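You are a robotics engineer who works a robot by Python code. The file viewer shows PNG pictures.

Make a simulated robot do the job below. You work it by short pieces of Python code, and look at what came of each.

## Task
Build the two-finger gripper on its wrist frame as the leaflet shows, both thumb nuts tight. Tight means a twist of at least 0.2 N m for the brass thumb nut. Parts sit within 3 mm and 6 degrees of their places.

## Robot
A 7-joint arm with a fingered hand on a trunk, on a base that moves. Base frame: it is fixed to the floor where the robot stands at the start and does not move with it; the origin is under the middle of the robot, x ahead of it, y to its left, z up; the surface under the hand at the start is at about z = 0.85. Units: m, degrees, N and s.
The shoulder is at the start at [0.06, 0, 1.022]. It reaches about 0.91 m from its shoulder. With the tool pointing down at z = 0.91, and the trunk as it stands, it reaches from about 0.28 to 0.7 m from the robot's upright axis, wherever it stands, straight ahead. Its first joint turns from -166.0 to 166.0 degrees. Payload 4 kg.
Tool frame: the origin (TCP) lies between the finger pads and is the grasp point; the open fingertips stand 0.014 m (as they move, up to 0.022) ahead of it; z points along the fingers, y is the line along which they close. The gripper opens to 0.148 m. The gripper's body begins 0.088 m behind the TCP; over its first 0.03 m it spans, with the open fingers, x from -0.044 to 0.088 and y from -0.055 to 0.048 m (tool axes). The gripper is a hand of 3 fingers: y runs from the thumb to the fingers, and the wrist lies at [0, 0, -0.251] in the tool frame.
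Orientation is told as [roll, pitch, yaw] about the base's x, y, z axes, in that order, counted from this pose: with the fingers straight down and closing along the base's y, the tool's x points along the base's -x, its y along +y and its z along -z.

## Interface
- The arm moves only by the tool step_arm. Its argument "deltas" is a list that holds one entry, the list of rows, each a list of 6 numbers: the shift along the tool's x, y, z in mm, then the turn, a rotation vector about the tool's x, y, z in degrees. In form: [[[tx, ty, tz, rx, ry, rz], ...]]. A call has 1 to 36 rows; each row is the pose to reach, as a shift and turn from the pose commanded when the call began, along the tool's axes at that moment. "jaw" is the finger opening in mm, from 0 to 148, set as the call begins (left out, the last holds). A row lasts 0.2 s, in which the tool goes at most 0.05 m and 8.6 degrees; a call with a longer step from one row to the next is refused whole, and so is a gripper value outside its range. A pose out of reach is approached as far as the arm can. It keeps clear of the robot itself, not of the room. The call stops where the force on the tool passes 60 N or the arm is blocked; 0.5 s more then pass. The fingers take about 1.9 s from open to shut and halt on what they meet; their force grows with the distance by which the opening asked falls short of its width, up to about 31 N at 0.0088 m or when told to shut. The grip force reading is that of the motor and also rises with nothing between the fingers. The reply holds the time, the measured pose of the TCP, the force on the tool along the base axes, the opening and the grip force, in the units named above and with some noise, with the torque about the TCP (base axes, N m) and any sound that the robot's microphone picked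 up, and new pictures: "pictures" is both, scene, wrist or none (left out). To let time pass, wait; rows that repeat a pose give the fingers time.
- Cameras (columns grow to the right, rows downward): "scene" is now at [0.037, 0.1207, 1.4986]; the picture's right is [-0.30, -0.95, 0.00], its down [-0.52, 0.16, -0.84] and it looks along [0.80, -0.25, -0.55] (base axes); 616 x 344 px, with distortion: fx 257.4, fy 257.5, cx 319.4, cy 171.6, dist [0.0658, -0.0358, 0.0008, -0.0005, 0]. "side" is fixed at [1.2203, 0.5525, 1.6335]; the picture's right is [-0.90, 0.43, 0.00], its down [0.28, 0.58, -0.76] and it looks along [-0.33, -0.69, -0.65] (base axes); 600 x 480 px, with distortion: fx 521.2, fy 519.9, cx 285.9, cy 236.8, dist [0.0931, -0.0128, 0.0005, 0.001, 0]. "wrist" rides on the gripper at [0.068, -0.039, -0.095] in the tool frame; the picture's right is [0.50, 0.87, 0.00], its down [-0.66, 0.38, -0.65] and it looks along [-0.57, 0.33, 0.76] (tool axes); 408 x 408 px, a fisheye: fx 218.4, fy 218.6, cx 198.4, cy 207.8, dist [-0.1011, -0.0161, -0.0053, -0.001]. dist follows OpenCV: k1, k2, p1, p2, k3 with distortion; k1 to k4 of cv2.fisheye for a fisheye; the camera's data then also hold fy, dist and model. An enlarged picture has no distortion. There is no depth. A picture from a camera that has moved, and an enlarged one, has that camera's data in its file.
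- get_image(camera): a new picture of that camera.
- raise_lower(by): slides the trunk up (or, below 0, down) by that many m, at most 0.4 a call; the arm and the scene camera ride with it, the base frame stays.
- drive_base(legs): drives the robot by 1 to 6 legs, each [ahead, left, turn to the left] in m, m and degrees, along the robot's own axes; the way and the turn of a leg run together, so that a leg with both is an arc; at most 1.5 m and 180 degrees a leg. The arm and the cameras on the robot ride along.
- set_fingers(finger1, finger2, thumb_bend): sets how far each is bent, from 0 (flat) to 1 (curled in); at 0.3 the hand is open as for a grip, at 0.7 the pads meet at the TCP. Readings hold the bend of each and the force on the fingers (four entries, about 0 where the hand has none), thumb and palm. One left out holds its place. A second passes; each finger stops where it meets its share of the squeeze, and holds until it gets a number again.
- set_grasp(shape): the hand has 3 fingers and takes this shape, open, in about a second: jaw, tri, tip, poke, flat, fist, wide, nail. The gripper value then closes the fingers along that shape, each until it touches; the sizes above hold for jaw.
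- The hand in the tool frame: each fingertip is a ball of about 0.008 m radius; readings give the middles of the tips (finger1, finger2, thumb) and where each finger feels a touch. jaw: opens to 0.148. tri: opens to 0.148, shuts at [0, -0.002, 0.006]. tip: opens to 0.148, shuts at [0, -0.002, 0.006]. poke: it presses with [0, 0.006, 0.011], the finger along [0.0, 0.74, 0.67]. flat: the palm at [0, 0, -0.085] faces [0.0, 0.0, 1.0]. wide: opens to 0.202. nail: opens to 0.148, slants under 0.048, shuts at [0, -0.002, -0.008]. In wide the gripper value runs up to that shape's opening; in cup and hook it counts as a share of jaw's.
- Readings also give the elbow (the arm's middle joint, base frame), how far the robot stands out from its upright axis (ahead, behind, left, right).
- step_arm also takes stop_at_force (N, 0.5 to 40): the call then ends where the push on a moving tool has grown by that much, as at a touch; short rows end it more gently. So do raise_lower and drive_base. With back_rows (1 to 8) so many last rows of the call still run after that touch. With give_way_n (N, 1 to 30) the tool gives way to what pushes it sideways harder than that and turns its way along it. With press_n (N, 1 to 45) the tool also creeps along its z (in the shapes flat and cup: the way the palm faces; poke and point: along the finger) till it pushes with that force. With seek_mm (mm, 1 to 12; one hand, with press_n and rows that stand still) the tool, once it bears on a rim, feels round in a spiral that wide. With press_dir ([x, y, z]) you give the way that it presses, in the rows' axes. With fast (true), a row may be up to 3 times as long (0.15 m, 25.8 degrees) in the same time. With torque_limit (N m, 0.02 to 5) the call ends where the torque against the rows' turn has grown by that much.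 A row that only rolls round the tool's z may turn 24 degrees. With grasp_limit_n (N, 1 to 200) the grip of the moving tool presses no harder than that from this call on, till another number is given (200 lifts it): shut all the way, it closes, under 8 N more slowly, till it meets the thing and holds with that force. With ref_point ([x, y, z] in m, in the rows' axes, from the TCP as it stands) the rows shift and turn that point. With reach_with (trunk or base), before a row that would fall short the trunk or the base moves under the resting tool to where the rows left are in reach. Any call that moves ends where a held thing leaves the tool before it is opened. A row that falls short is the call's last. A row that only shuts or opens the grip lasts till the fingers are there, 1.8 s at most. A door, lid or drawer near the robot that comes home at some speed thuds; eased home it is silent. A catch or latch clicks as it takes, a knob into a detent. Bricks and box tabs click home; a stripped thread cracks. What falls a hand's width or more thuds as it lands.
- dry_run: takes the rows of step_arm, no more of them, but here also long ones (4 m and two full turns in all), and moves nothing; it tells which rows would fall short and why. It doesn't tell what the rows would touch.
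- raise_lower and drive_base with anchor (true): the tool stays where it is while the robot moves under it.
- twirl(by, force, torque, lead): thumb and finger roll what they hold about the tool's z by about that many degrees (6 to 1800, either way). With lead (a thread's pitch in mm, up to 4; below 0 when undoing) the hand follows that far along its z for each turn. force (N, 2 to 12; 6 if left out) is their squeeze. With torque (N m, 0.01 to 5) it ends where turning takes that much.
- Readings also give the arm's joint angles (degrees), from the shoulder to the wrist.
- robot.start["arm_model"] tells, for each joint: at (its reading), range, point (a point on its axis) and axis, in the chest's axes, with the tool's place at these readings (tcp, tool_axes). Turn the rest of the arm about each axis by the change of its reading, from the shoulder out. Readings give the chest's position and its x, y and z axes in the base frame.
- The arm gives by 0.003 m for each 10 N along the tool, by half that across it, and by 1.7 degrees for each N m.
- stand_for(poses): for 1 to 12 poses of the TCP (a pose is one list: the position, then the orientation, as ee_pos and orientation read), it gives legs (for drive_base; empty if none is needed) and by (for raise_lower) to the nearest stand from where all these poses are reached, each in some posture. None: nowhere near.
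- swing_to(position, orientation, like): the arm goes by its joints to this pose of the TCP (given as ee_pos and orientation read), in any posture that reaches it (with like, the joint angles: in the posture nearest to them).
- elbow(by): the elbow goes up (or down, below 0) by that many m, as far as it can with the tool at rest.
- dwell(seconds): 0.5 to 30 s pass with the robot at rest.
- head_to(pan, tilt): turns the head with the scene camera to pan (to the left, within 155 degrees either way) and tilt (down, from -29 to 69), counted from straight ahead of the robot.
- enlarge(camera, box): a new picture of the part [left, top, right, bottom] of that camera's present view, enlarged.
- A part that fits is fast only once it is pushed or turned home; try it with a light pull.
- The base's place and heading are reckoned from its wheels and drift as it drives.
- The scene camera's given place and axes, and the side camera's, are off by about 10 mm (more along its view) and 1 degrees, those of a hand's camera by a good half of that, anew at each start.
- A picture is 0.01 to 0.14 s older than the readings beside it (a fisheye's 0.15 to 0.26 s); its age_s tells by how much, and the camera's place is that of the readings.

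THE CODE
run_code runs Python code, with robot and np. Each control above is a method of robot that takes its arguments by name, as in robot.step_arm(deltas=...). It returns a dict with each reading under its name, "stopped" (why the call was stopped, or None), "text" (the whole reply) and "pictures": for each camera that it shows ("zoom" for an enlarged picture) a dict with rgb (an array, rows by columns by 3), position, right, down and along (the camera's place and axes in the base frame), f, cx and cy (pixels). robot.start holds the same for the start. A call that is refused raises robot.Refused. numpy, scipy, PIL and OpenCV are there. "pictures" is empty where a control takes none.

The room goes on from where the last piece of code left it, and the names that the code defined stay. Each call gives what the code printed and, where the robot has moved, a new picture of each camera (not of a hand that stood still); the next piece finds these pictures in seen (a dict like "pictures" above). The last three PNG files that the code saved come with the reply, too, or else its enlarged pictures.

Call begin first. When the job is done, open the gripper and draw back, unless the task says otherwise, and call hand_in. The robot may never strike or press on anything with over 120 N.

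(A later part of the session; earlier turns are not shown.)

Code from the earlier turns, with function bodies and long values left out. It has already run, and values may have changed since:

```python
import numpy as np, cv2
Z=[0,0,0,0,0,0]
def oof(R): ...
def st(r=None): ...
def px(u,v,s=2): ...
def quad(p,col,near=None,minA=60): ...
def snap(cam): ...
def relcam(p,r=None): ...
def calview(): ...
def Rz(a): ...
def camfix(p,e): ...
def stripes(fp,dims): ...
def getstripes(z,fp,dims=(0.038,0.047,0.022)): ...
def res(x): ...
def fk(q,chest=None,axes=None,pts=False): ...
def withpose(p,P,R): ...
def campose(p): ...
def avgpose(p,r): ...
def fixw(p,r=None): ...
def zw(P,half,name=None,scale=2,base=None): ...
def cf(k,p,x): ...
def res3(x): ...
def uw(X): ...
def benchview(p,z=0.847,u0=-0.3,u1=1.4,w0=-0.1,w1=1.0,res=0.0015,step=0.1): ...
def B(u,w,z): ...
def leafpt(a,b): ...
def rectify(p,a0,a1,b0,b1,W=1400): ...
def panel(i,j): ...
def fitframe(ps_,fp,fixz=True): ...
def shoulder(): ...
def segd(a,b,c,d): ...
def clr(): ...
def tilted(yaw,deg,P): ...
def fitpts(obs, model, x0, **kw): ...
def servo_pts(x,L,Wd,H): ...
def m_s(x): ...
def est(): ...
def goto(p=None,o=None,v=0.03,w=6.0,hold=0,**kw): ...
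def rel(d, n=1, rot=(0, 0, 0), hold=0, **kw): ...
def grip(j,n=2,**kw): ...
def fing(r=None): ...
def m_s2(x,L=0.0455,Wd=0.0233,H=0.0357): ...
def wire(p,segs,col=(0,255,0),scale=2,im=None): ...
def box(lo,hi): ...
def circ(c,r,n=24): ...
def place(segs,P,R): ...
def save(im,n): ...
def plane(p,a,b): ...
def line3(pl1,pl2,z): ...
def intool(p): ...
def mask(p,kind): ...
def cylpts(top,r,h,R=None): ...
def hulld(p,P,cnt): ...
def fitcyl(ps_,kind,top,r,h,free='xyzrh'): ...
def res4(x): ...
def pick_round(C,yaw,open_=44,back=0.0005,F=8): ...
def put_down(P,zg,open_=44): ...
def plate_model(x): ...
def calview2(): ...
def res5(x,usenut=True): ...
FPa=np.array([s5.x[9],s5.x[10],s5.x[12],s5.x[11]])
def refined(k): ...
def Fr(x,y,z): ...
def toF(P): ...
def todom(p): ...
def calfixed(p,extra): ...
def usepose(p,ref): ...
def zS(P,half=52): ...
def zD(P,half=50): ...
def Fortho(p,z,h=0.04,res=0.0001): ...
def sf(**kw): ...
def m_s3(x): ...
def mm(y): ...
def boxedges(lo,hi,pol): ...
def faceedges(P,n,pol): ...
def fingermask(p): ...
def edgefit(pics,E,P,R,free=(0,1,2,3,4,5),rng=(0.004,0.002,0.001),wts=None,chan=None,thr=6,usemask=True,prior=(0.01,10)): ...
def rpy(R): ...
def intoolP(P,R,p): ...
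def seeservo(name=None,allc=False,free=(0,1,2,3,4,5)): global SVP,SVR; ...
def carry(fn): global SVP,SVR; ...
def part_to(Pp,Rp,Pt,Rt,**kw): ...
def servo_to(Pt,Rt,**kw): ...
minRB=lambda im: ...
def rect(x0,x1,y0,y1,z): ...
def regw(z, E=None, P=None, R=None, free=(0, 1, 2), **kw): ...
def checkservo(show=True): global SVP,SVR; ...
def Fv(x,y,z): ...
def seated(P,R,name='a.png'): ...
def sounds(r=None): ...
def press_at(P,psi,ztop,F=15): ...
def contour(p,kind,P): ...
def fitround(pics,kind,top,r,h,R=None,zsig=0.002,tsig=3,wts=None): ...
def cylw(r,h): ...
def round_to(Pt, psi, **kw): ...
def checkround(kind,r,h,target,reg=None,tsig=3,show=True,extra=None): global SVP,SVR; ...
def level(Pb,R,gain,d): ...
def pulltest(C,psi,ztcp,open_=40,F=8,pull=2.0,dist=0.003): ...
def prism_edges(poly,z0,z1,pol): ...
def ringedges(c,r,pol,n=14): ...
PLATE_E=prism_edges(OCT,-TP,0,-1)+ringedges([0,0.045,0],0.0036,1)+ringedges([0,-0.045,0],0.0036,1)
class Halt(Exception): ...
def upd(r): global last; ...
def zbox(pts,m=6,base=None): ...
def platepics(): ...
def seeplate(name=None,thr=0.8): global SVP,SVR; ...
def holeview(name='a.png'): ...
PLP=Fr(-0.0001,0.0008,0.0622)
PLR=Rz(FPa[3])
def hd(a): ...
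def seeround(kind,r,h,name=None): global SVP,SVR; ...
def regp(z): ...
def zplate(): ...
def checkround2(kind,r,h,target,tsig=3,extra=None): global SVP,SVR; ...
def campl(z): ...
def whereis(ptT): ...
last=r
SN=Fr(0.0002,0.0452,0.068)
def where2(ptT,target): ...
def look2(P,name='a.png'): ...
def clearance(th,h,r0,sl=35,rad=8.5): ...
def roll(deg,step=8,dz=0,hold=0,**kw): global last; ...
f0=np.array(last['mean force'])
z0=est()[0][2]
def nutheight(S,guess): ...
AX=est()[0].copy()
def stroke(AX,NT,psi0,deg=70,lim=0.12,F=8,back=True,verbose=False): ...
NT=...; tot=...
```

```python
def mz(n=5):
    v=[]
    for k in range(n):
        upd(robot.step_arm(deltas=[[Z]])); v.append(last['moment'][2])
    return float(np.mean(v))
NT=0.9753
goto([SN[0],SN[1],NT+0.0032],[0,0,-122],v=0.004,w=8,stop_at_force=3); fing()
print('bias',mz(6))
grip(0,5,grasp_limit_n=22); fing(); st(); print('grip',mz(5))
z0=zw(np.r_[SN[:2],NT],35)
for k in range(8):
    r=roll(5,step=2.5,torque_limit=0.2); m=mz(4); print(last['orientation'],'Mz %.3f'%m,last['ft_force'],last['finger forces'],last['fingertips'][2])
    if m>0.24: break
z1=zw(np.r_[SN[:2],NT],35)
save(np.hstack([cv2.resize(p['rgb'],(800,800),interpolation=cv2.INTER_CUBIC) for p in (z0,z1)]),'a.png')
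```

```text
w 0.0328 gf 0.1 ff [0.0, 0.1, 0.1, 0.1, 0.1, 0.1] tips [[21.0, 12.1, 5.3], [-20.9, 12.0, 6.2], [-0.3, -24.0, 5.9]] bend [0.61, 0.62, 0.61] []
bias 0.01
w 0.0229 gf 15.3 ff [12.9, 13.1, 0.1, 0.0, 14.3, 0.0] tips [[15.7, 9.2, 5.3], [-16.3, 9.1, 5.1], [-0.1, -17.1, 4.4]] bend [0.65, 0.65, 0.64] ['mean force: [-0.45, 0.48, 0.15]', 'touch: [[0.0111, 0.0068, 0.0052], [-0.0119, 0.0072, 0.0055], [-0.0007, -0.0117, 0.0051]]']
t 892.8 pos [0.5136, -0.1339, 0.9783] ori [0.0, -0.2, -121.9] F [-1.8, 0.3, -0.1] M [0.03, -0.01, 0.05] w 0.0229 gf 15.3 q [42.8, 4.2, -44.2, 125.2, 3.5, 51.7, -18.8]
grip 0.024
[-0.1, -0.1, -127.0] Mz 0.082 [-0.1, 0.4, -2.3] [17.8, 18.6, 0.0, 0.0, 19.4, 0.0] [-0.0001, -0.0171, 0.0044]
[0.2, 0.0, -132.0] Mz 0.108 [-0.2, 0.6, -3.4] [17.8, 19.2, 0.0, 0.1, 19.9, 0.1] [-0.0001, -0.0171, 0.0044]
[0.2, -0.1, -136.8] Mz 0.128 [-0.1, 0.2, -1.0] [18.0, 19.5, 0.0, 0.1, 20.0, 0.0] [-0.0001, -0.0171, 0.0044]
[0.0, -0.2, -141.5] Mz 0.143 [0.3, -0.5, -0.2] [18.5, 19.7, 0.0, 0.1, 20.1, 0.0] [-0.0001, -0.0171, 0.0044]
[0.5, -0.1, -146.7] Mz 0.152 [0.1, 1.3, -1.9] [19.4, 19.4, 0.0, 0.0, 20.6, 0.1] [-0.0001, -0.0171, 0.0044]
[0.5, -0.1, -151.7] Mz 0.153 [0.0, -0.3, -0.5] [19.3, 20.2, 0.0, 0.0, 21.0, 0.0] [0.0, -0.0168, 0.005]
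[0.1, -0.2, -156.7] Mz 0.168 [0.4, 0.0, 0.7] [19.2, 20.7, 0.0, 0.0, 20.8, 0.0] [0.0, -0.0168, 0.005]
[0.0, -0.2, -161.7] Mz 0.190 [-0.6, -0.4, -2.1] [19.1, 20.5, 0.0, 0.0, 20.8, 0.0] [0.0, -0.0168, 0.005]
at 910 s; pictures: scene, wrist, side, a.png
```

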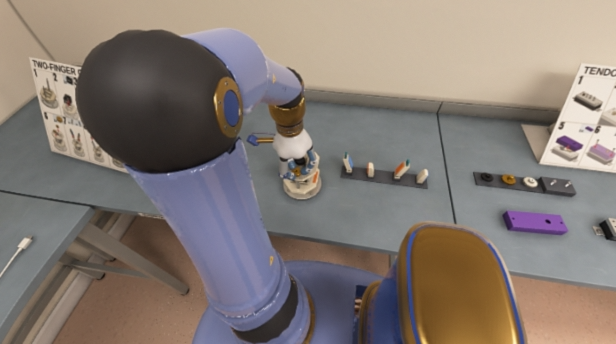

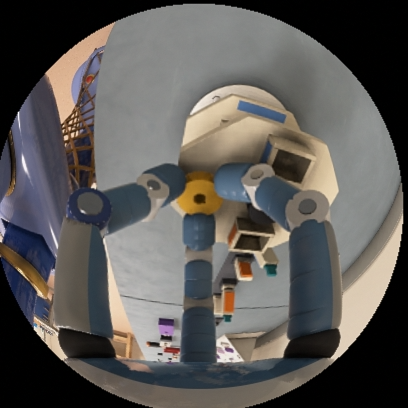

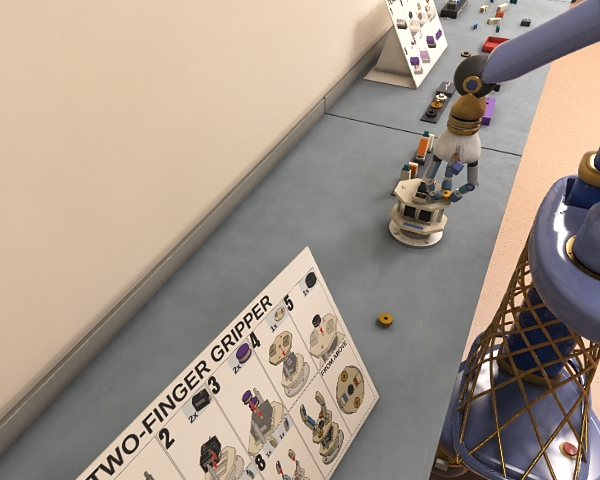

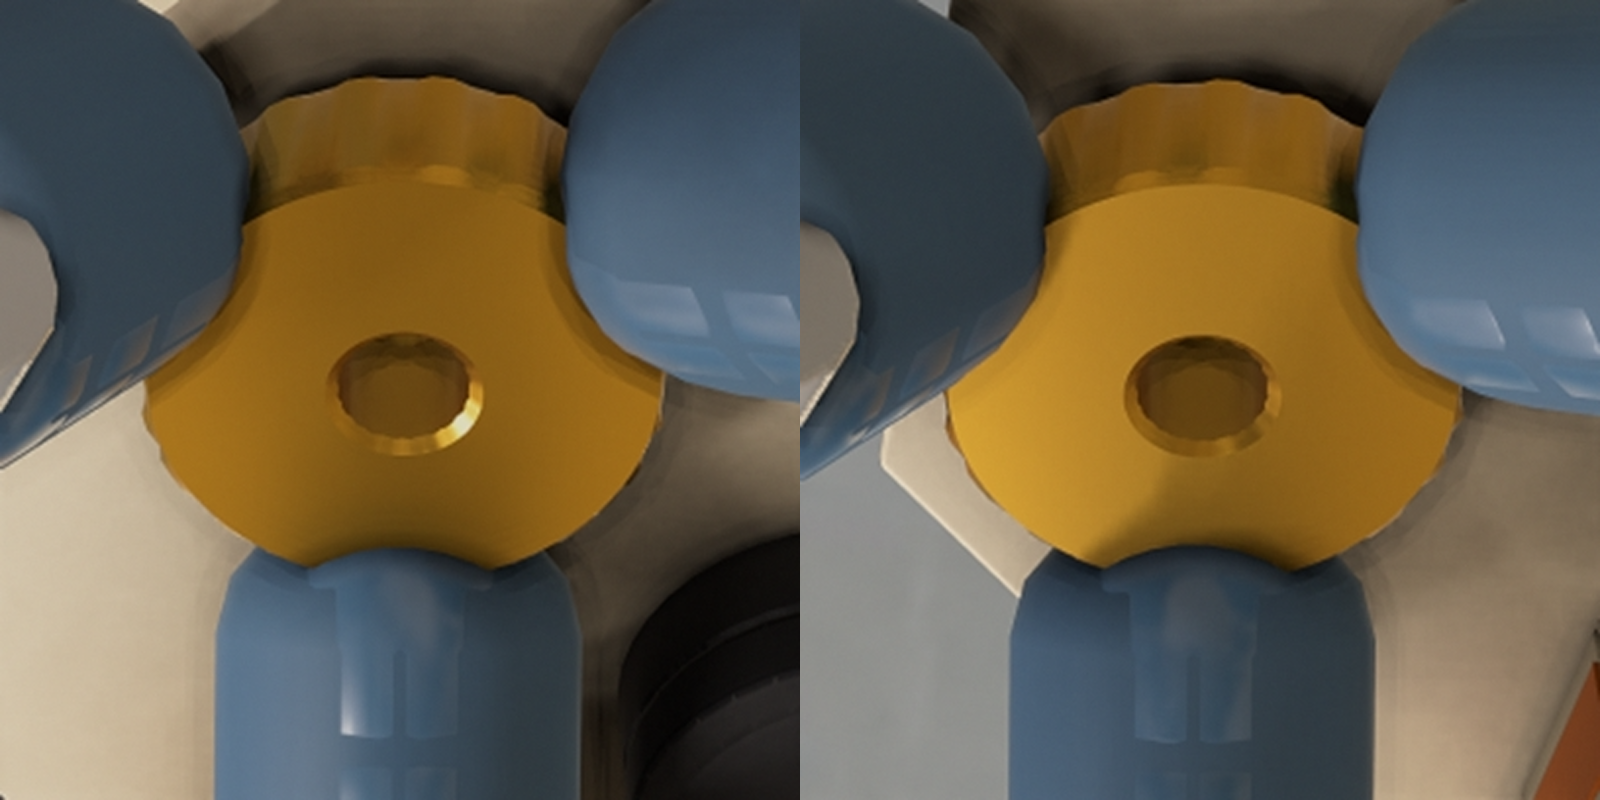

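```python
for k in range(3):
    r=roll(4.7,step=2.5,torque_limit=0.2); m=mz(4); print(last['orientation'],'Mz %.3f'%m,last['ft_force'],last['finger forces'],last['touch'] if 'touch' in last else '')
roll(-1.5); grip(31,3); fing()
rel([0,0,0.005],2)
goto([SN[0],SN[1],NT+0.008],[0,0,-122],w=8)
goto([SN[0],SN[1],NT+0.0032],[0,0,-122],v=0.004,w=8,stop_at_force=3)
print('bias',mz(6))
grip(0,8,grasp_limit_n=22); fing()
for k in range(8):
    r=roll(5,step=2.5,torque_limit=0.35); m=mz(4); print(last['orientation'],'Mz %.3f'%m,last['ft_force'],last['finger forces'])
    if m>0.30: break
print(mz(8)); fing()
```

```text
[0.3, 0.0, -166.1] Mz 0.215 [0.3, 0.2, -0.9] [19.1, 20.7, 0.0, 0.0, 21.2, 0.1] [[0.0113, 0.0069, 0.0058], [-0.012, 0.0063, 0.0046], [0.0011, -0.013, 0.0046]]
[0.3, -0.1, -171.1] Mz 0.227 [-1.6, 0.4, -2.1] [19.0, 20.7, 0.0, 0.0, 21.1, 0.0] [[0.0103, 0.0068, 0.005], [-0.0123, 0.0051, 0.005], [0.0012, -0.0134, 0.0048]]
[0.1, 0.0, -175.5] Mz 0.230 [2.5, -0.8, -0.5] [20.4, 20.3, 0.0, 0.1, 20.6, 0.0] [[0.0112, 0.007, 0.0047], [-0.0121, 0.0053, 0.0044], [0.001, -0.012, 0.0051]]
w 0.0303 gf 0.1 ff [0.1, 0.0, 0.0, 0.0, 0.0, 0.1] tips [[18.9, 10.7, 4.6], [-19.6, 10.6, 5.0], [1.2, -22.5, 5.3]] bend [0.63, 0.62, 0.62] ['mean force: [0.48, -0.4, -0.27]']
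bias -0.006666666666666667
w 0.0246 gf 14.8 ff [13.4, 12.6, 0.0, 0.0, 12.0, 0.0] tips [[16.1, 9.6, 5.2], [-17.0, 9.3, 5.3], [0.6, -17.7, 4.9]] bend [0.65, 0.65, 0.63] ['mean force: [0.22, 0.61, -0.16]', 'touch: [[0.011, 0.0067, 0.005], [-0.0114, 0.0063, 0.0049], [0.0, -0.0132, 0.0051]]']
[-0.1, 0.2, -127.3] Mz -0.015 [0.1, -0.4, -0.4] [13.7, 12.6, 0.0, 0.1, 11.6, 0.1]
[-0.1, 0.2, -132.0] Mz 0.075 [0.1, -0.4, -0.9] [18.3, 17.7, 0.0, 0.0, 17.0, 0.0]
[0.0, 0.3, -136.7] Mz 0.190 [1.2, -0.8, -0.2] [19.3, 19.8, 0.0, 0.0, 17.5, 0.0]
[-0.1, 0.1, -141.9] Mz 0.240 [1.3, 0.0, 0.9] [19.3, 19.2, 0.0, 0.0, 18.4, 0.0]
[-0.1, 0.2, -146.9] Mz 0.255 [0.3, 0.5, -0.1] [19.9, 18.9, 0.0, 0.0, 19.5, 0.0]
[-0.2, 0.2, -151.5] Mz 0.275 [0.0, -0.3, -0.5] [19.5, 18.9, 0.1, 0.1, 19.7, 0.1]
[-0.2, 0.4, -156.6] Mz 0.280 [2.8, -1.5, 0.1] [20.6, 19.5, 0.0, 0.0, 18.2, 0.0]
[-0.1, 0.1, -161.4] Mz 0.275 [0.2, 1.1, -0.1] [19.5, 19.1, 0.0, 0.0, 19.4, 0.0]
0.28875
w 0.0246 gf 21.5 ff [19.7, 19.0, 0.0, 0.1, 19.4, 0.1] tips [[14.7, 9.5, 5.4], [-16.1, 8.9, 4.2], [-0.3, -16.9, 4.7]] bend [0.65, 0.65, 0.64] ['mean force: [0.41, 0.32, -0.29]', 'touch: [[0.0112, 0.0071, 0.0058], [-0.0126, 0.006, 0.0041], [0.001, -0.0126, 0.0059]]']
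at 957 s; pictures: scene, wrist, side
```

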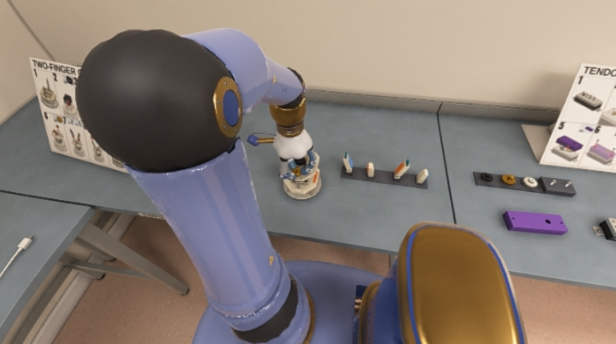

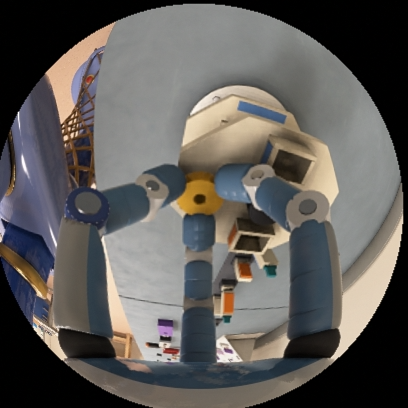

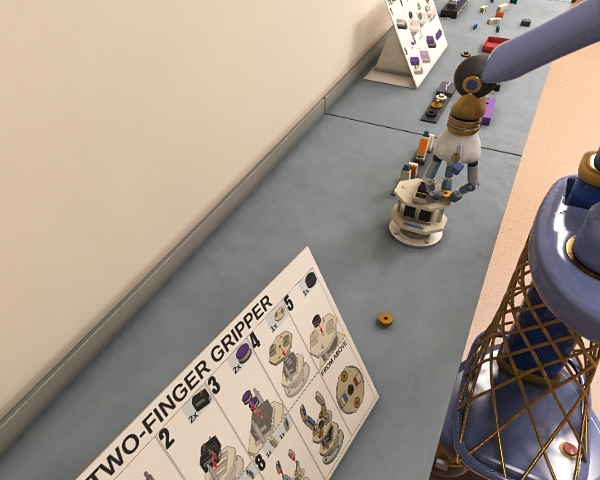

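```python
for k in range(2):
    r=roll(5,step=2.5,torque_limit=0.2); m=mz(6); print(last['orientation'],'Mz %.3f'%m,last['ft_force'],last['finger forces'])
roll(-4); print(mz(4))
z0=zw(np.r_[SN[:2],NT],35)
grip(31,3); fing(); upd(robot.dwell(seconds=0.5))
z1=zw(np.r_[SN[:2],NT],35)
rel([0,0,0.03],6); print('bias',mz(6))
print(nutheight(SN,np.r_[SN[:2],NT]))
save(np.hstack([cv2.resize(p['rgb'],(800,800),interpolation=cv2.INTER_CUBIC) for p in (z0,z1)]),'b.png')
look2(SN+[0,0,0.008])
a=zS(PLP,52); b=zD(PLP,50)
P,R,i=edgefit([a,b],PLATE_E,PLP,PLR); print((toF(P)*1000).round(2),rpy(Rz(-FPa[3])@R).round(2),i)
```

```text
[0.0, 0.1, -166.3] Mz 0.322 [1.3, 0.7, -0.2] [20.5, 20.0, 0.1, 0.1, 20.1, 0.0]
[0.1, 0.1, -171.7] Mz 0.327 [0.4, -1.1, -0.3] [20.0, 19.8, 0.0, 0.0, 18.6, 0.1]
0.2025
w 0.029 gf 0.0 ff [0.4, 0.1, 0.0, 0.1, 0.1, 0.0] tips [[18.2, 11.1, 5.1], [-18.1, 9.8, 4.5], [0.5, -21.6, 4.7]] bend [0.63, 0.63, 0.62] ['mean force: [0.95, 0.07, -0.5]', 'touch: [[0.0106, 0.0065, 0.0044], -, -]']
bias -0.003333333333333334
reg [-0.07  0.16  0.08] {'n': [139], 'med': 0.096, 'inl': 0.95}
nut top over plate: wrist 13.50 (0.52) side 13.83 (0.54) xy in tool [ 0.7   0.34 33.83]
(np.float64(0.9748211020207832), np.float64(0.9751449368588094))
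[-0.24  0.63 62.49] [ 0.03  0.1  -0.34] {'n': [123, 195], 'med': 0.058, 'inl': 0.94}
at 976 s; pictures: scene, wrist, side, b.png, a.png
```

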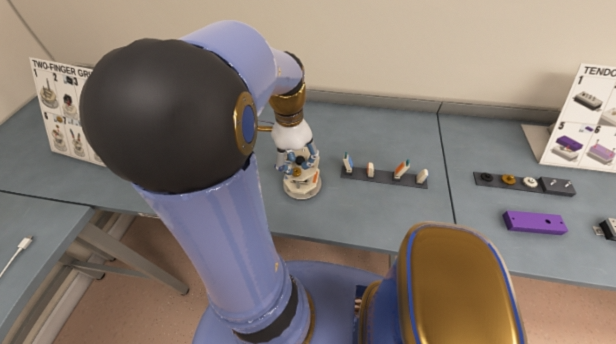

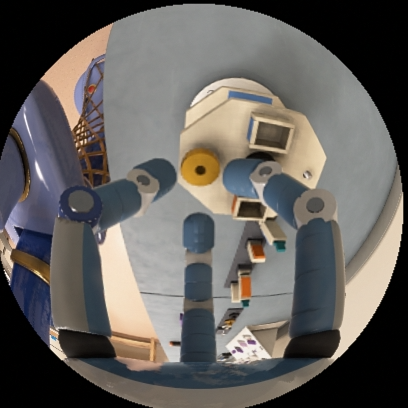

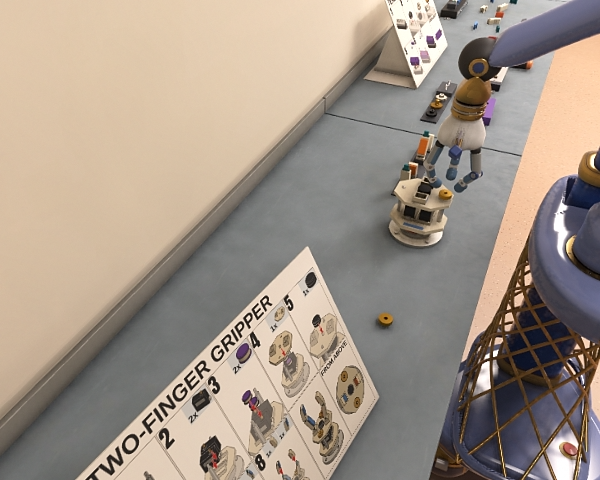

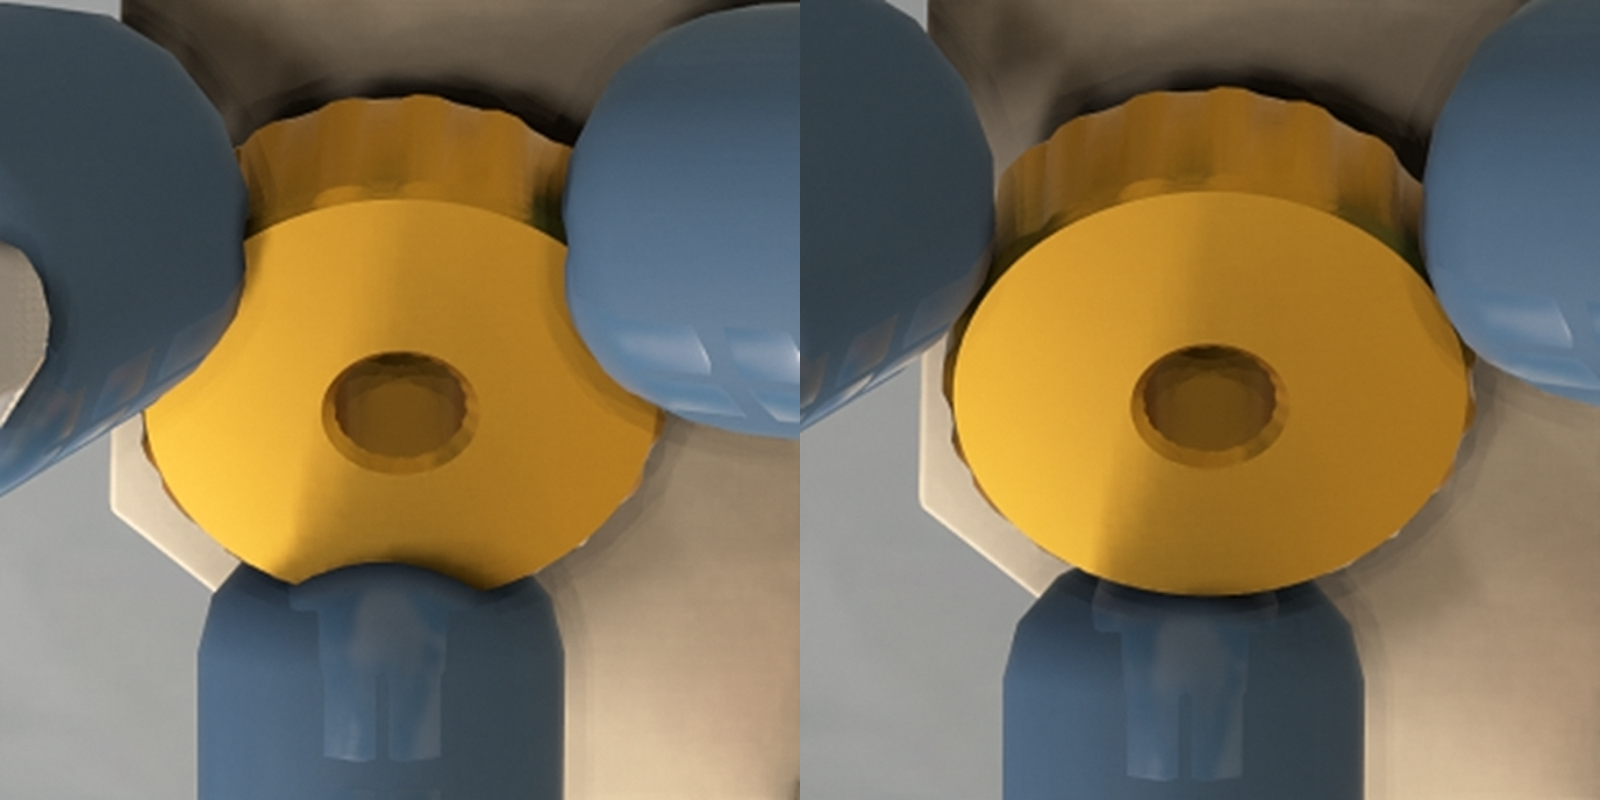

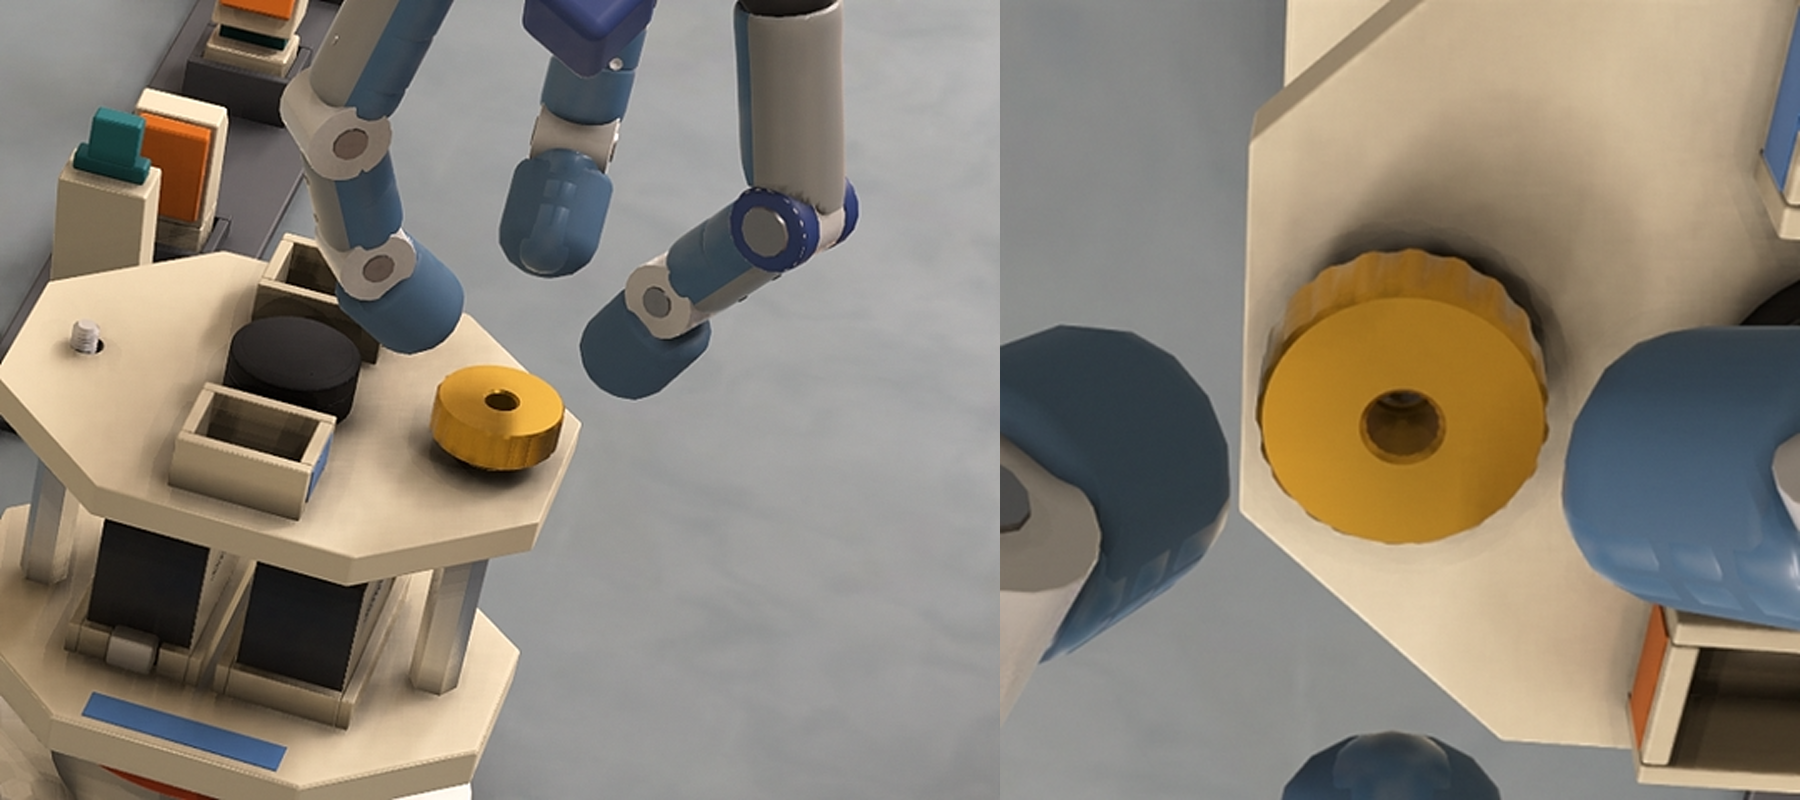

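```python
C=B(0.61,0.45,0.8645); psi=-70
goto([SN[0],SN[1],1.03],[0,0,-120],w=8,jaw=46)
goto(B(0.50,0.44,1.0),[0,0,psi],w=8); clr()
goto([C[0],C[1],0.97],[0,0,psi],v=0.02,stop_at_force=4); clr()
goto([C[0],C[1],0.897],[0,0,psi],v=0.02,stop_at_force=3); upd(robot.dwell(seconds=0.5)); st(); clr()
z=zw(C,36)
x,m=fitcyl([z],'brass',C,0.0132,0.0086,'xy'); print(x,m)
save(wire(z,place(cylw(0.0132,0.0086),x[:3],np.eye(3)),scale=2),'a.png')
```

```text
tcp [0.4999 0.4406 0.9981] elbow [0.3804 0.1699 1.3869] wrist [0.5006 0.4399 1.2491] fore-leaf 0.304 upper-leaf 0.594 hand-leaf 0.272 reach 0.442 [30.9, 14.6, -32.5, 108.9, 8.9, 59.0, -48.8]
tcp [0.611  0.4503 0.971 ] elbow [0.4509 0.1931 1.3488] wrist [0.6109 0.4493 1.222 ] fore-leaf 0.204 upper-leaf 0.525 hand-leaf 0.172 reach 0.501 [27.9, 28.1, -27.4, 94.6, 14.2, 60.7, -41.0]
t 988.7 pos [0.7584, 0.0245, 0.8965] ori [-0.2, 0.3, -70.1] F [0.1, 0.2, 0.2] M [-0.04, 0.01, -0.01] w 0.0448 gf 0.0 q [30.2, 34.5, -24.5, 98.7, 17.8, 51.0, -43.8]
tcp [0.6104 0.4508 0.8965] elbow [0.4713 0.217  1.3243] wrist [0.6108 0.4523 1.1475] fore-leaf 0.174 upper-leaf 0.486 hand-leaf 0.171 reach 0.485 [30.2, 34.5, -24.5, 98.7, 17.8, 51.0, -43.8]
[0.7594 0.0268 0.8645 0.0132 0.0086] 0.8303996968114689
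at 989 s; pictures: scene, wrist, side, a.png
```

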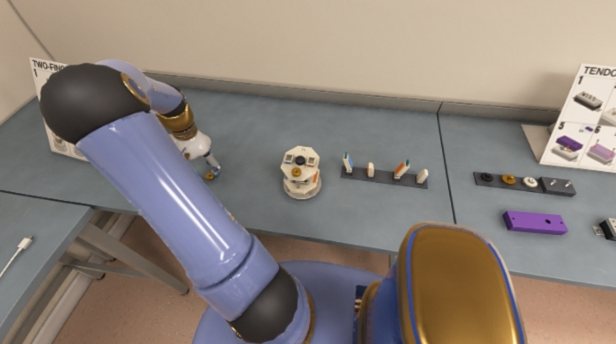

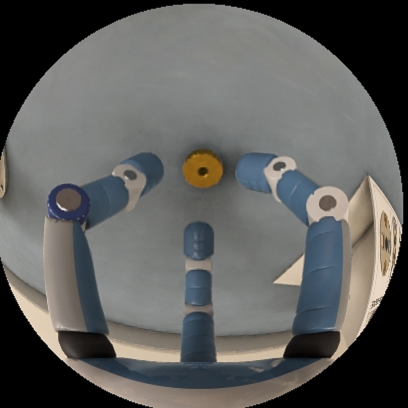

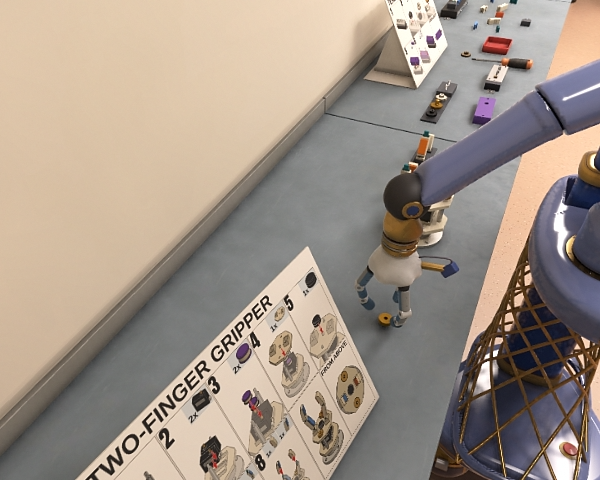

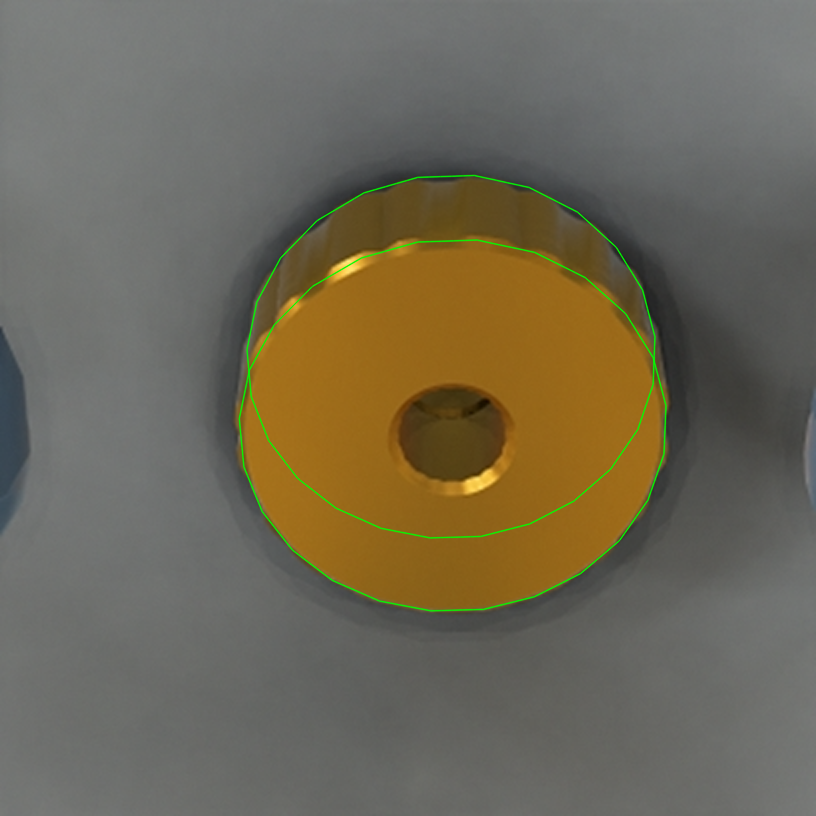

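```python
C=np.array([0.7594,0.0268,0.8647])
zg=pick_round(C,psi,open_=44,back=0.0025,F=8); st()
SVP=C.copy(); SVR=np.eye(3); seeround('brass',0.0132,0.0086); SVR=np.eye(3)
carry(lambda:rel([0,0,0.006],4)); upd(robot.dwell(seconds=1)); fing(); seeround('brass',0.0132,0.0086); SVR=np.eye(3)
carry(lambda:goto([*est()[0][:2],1.015],None,v=0.02)); fing()
SF=Fr(0.0002,-0.0448,0.068)
round_to(SF+[0,0,0.042],-50,v=0.02,w=6); st(); fing()
upd(robot.dwell(seconds=0.5))
zz=zplate(); zr=regp(zz); d=zr['position']-zz['position']
P,R=checkround2('brass',0.0132,0.0086,SF,tsig=1.5)
nutT=zr['R'].T@(P-R[:,2]*0.014-zr['tcp']); print(nutT*1000)
z=zw(SF,20); z['position']=z['position']+d
save(wire(z,circ(SF,0.002)+circ(SF-[0,0,0.001],0.003)+circ(PLP+Fv(0,-0.045,0),0.0036),scale=2),'b.png')
```

```text
STOPPED: stopped in row 7: the force on the tool changed by as much as was aske
t 991.5 pos [0.7605, 0.0281, 0.8655] ori [-0.1, -0.2, -69.6] F [-0.5, -0.8, 2.0] M [-0.03, -0.03, -0.02] w 0.0438 gf 0.0 q [29.9, 37.5, -24.3, 100.1, 20.0, 46.6, -45.6]
w 0.0194 gf 5.1 ff [5.0, 5.9, 0.0, 0.0, 6.1, 0.1] tips [[17.2, 10.0, 6.1], [-17.0, 9.6, 6.4], [0.1, -17.7, 5.4]] bend [0.64, 0.64, 0.65] ['mean force: [-0.2, -0.29, 0.33]', 'touch: [[0.0118, 0.0078, 0.0055], [-0.0119, 0.0068, 0.0061], [0.0001, -0.0119, 0.006]]']
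t 994.0 pos [0.7607, 0.0274, 0.8682] ori [-0.1, -0.2, -69.6] F [0.1, 0.0, -0.6] M [0.02, 0.0, 0.01] w 0.0194 gf 5.1 q [29.7, 37.3, -24.5, 100.0, 19.8, 46.9, -45.4]
part [0.7617 0.0277 0.8635] axis [-0.008 -0.008  1.   ] in tool [-0.3   1.27  4.76] {'n': [133], 'med': 0.06}
w 0.0194 gf 5.9 ff [5.0, 5.9, 0.0, 0.1, 6.0, 0.0] tips [[17.2, 10.0, 6.1], [-17.0, 9.6, 6.4], [0.1, -17.7, 5.4]] bend [0.64, 0.64, 0.65] ['mean force: [0.03, -0.05, -0.57]', 'touch: [[0.0124, 0.0063, 0.0061], [-0.0121, 0.0065, 0.0051], [0.0007, -0.0127, 0.0061]]']
part [0.7606 0.0263 0.869 ] axis [-0.003 -0.002  1.   ] in tool [-0.16  1.31  4.7 ] {'n': [132], 'med': 0.05}
w 0.0194 gf 5.8 ff [5.0, 5.9, 0.0, 0.0, 6.0, 0.1] tips [[17.2, 10.0, 6.1], [-16.8, 10.0, 6.5], [0.1, -17.7, 5.4]] bend [0.64, 0.64, 0.65] ['touch: [[0.0117, 0.0067, 0.0063], [-0.0125, 0.0072, 0.0055], [-0.0007, -0.0129, 0.0063]]']
t 1001.9 pos [0.5656, -0.2046, 1.0147] ori [0.2, 0.2, -50.5] F [-0.8, 0.0, -0.7] M [-0.02, 0.01, 0.0] w 0.0209 gf 6.1 q [57.9, 16.4, -34.6, 104.0, 10.7, 63.0, -97.6]
w 0.0209 gf 6.1 ff [5.3, 6.1, 0.0, 0.0, 6.3, 0.0] tips [[17.2, 9.0, 5.0], [-16.0, 10.5, 6.3], [0.1, -17.7, 5.4]] bend [0.64, 0.64, 0.65] ['touch: [[0.0124, 0.0069, 0.006], [-0.0107, 0.0077, 0.0062], [0.0, -0.0116, 0.0062]]']
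reg [-0.29  0.54 -0.84] {'n': [186], 'med': 0.125, 'inl': 0.73}
reg [-0.27  0.7  -0.35] {'n': [187], 'med': 0.117, 'inl': 0.75}
wrist [-0.18  2.44 42.66] [-0.0198 -0.0283  0.9994] {'n': [127], 'med': 0.053}
all   [-0.56  2.93 43.74] axis [ 0.0004 -0.0721  0.9974] {'n': [127, 36, 49], 'med': 0.112} bottom [-0.57  3.55 35.17]
[ 0.9611  0.9737 17.834 ]
at 1003 s; pictures: scene, wrist, side, a.png, b.png
```

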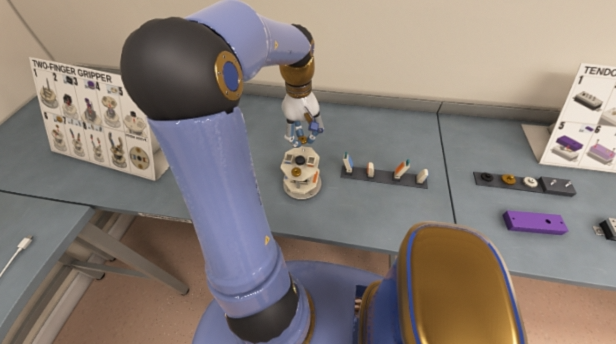

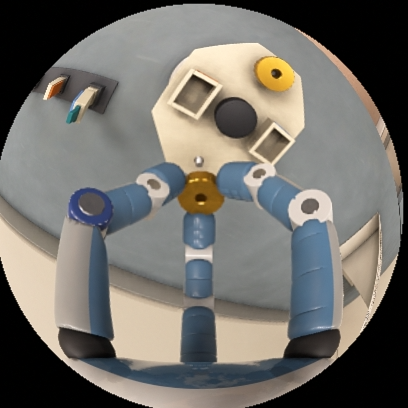

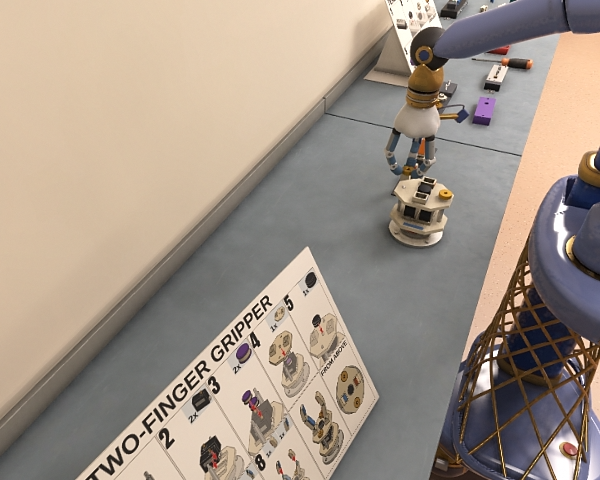

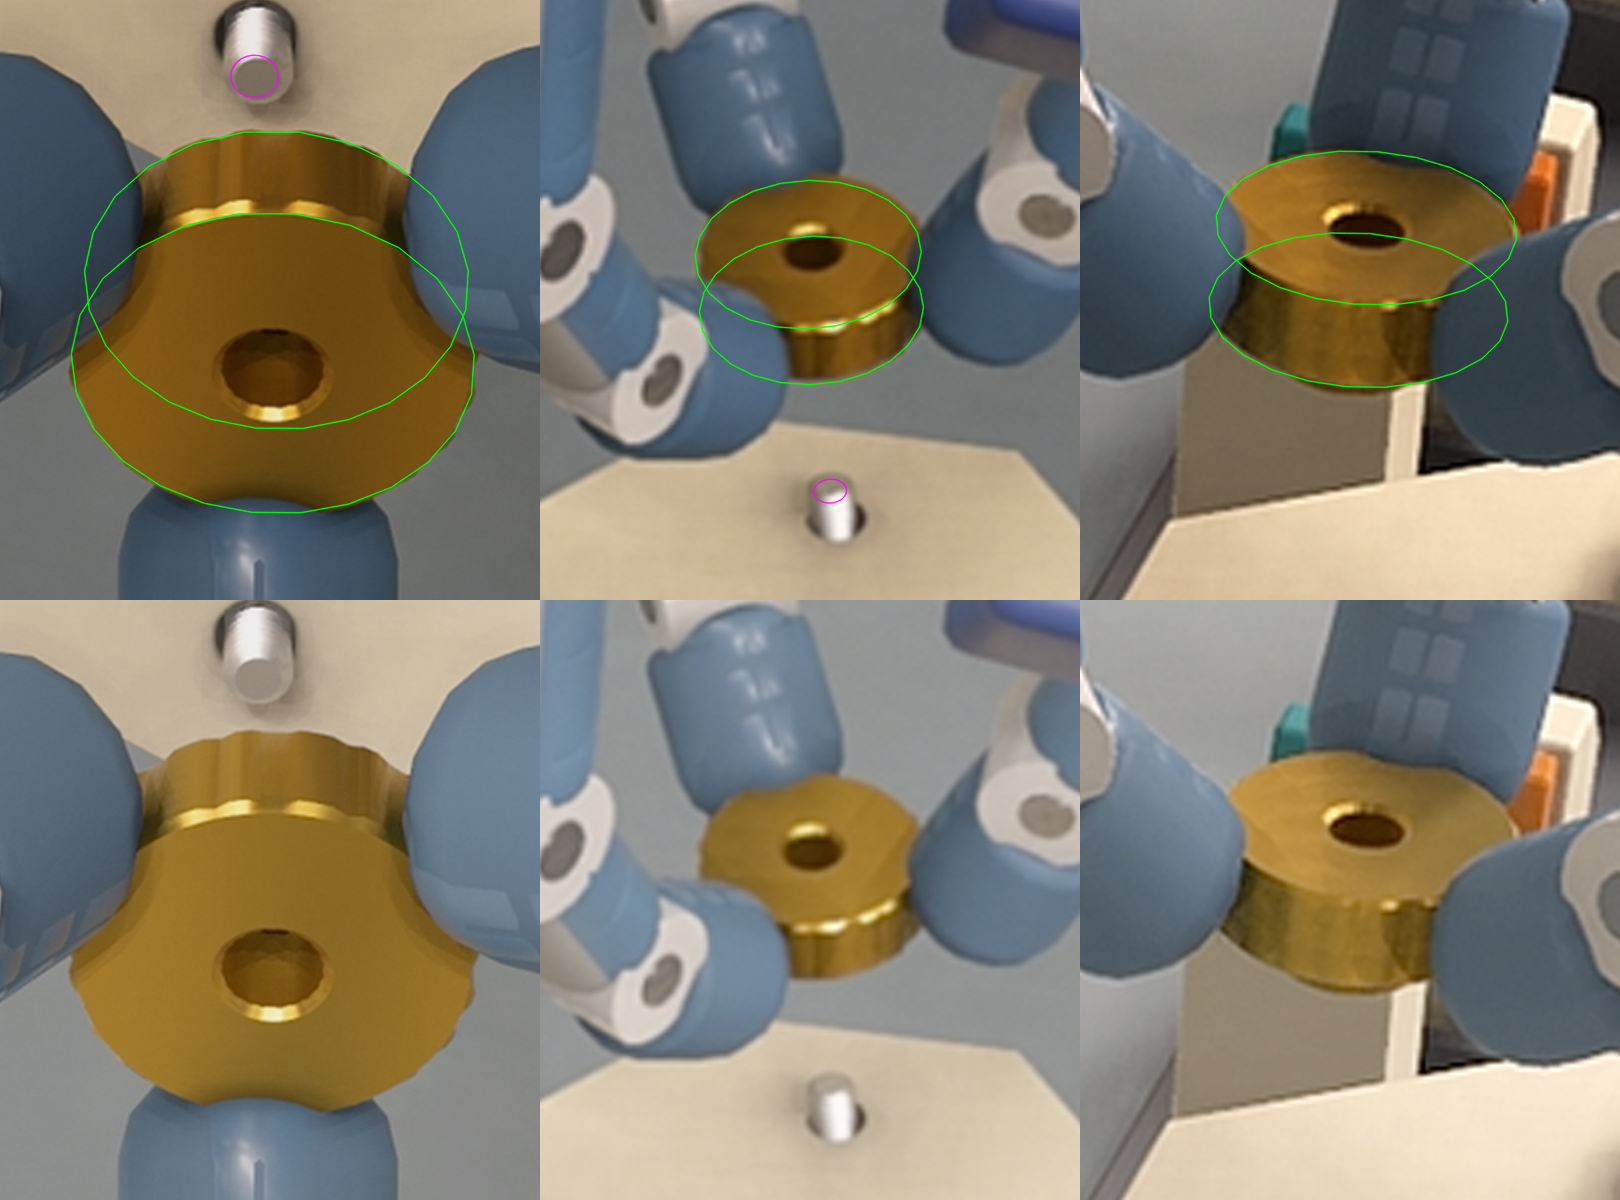

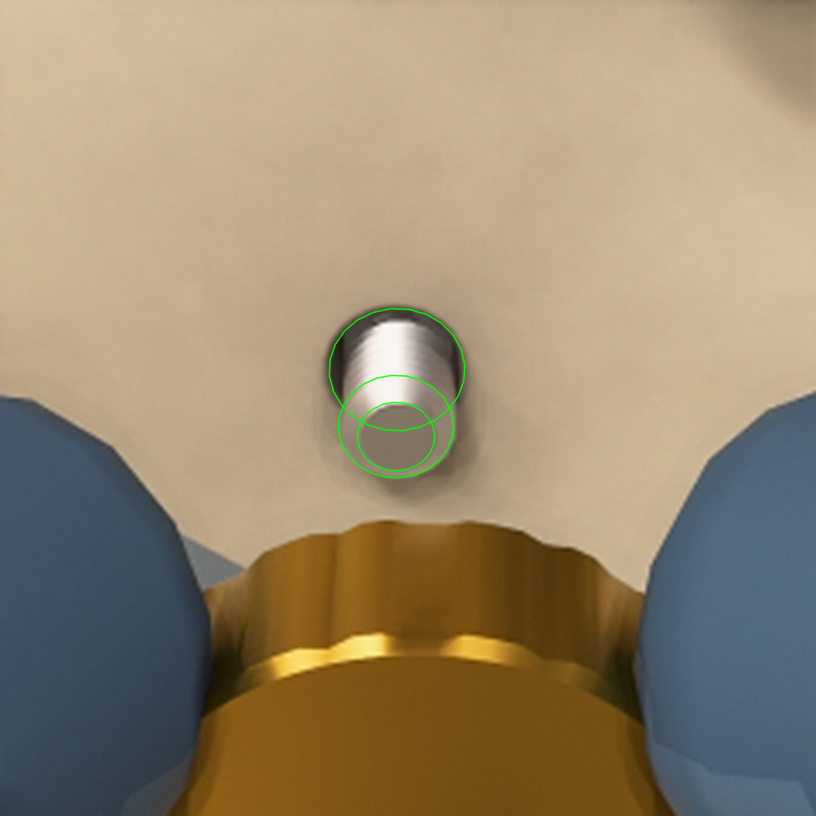

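```python
a=zS(PLP,52); b=zD(PLP,50)
P,R,i=edgefit([a,b],PLATE_E,PLP,PLR,free=(0,1,2,5)); print((toF(P)*1000).round(2),rpy(Rz(-FPa[3])@R).round(2),i)
zz=zplate(); P2,R2,i=edgefit([zz],PLATE_E,P,R); print((toF(P2)*1000).round(2),rpy(Rz(-FPa[3])@R2).round(2),i)
PLP,PLR=P,R
ax=Rz(FPa[3])@np.array([-0.008,-0.048,1]); ax/=np.linalg.norm(ax)
Rl=np.eye(3); Rl[:,2]=ax
level(SVP,Rl,1.0,Fv(0.0003,-0.0027,-0.010)); st()
SVR=np.eye(3)
upd(robot.dwell(seconds=0.5))
zz=zplate(); zr=regp(zz); d=zr['position']-zz['position']
P,R=checkround2('brass',0.0132,0.0086,SF,tsig=1.5)
nutT=zr['R'].T@(P-R[:,2]*0.014-zr['tcp']); print(nutT*1000)
```

```text
[-0.17  0.45 62.64] [ 0.    0.   -0.35] {'n': [229, 200], 'med': 0.129, 'inl': 0.87}
[-0.43  0.31 63.04] [-1.75 -2.27 -0.25] {'n': [183], 'med': 0.155, 'inl': 0.61}
t 1003.6 pos [0.5682, -0.2073, 1.0036] ori [-0.2, -2.7, -50.4] F [0.2, -0.4, -0.9] M [-0.04, 0.05, -0.02] w 0.0199 gf 5.2 q [57.0, 15.5, -34.7, 107.1, 10.2, 57.8, -97.0]
reg [-0.01  0.49  0.36] {'n': [160], 'med': 0.052, 'inl': 0.84}
reg [-0.06  0.42  0.36] {'n': [160], 'med': 0.058, 'inl': 0.86}
wrist [-0.23 -0.62 33.23] [-0.      0.0002  1.    ] {'n': [122], 'med': 0.055}
all   [-0.28 -0.54 33.38] axis [ 0.0023 -0.0078  1.    ] {'n': [122, 37, 60], 'med': 0.105} bottom [-0.3  -0.48 24.78]
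[ 0.6404  0.9223 18.3026]
at 1005 s; pictures: scene, wrist, side, a.png
```

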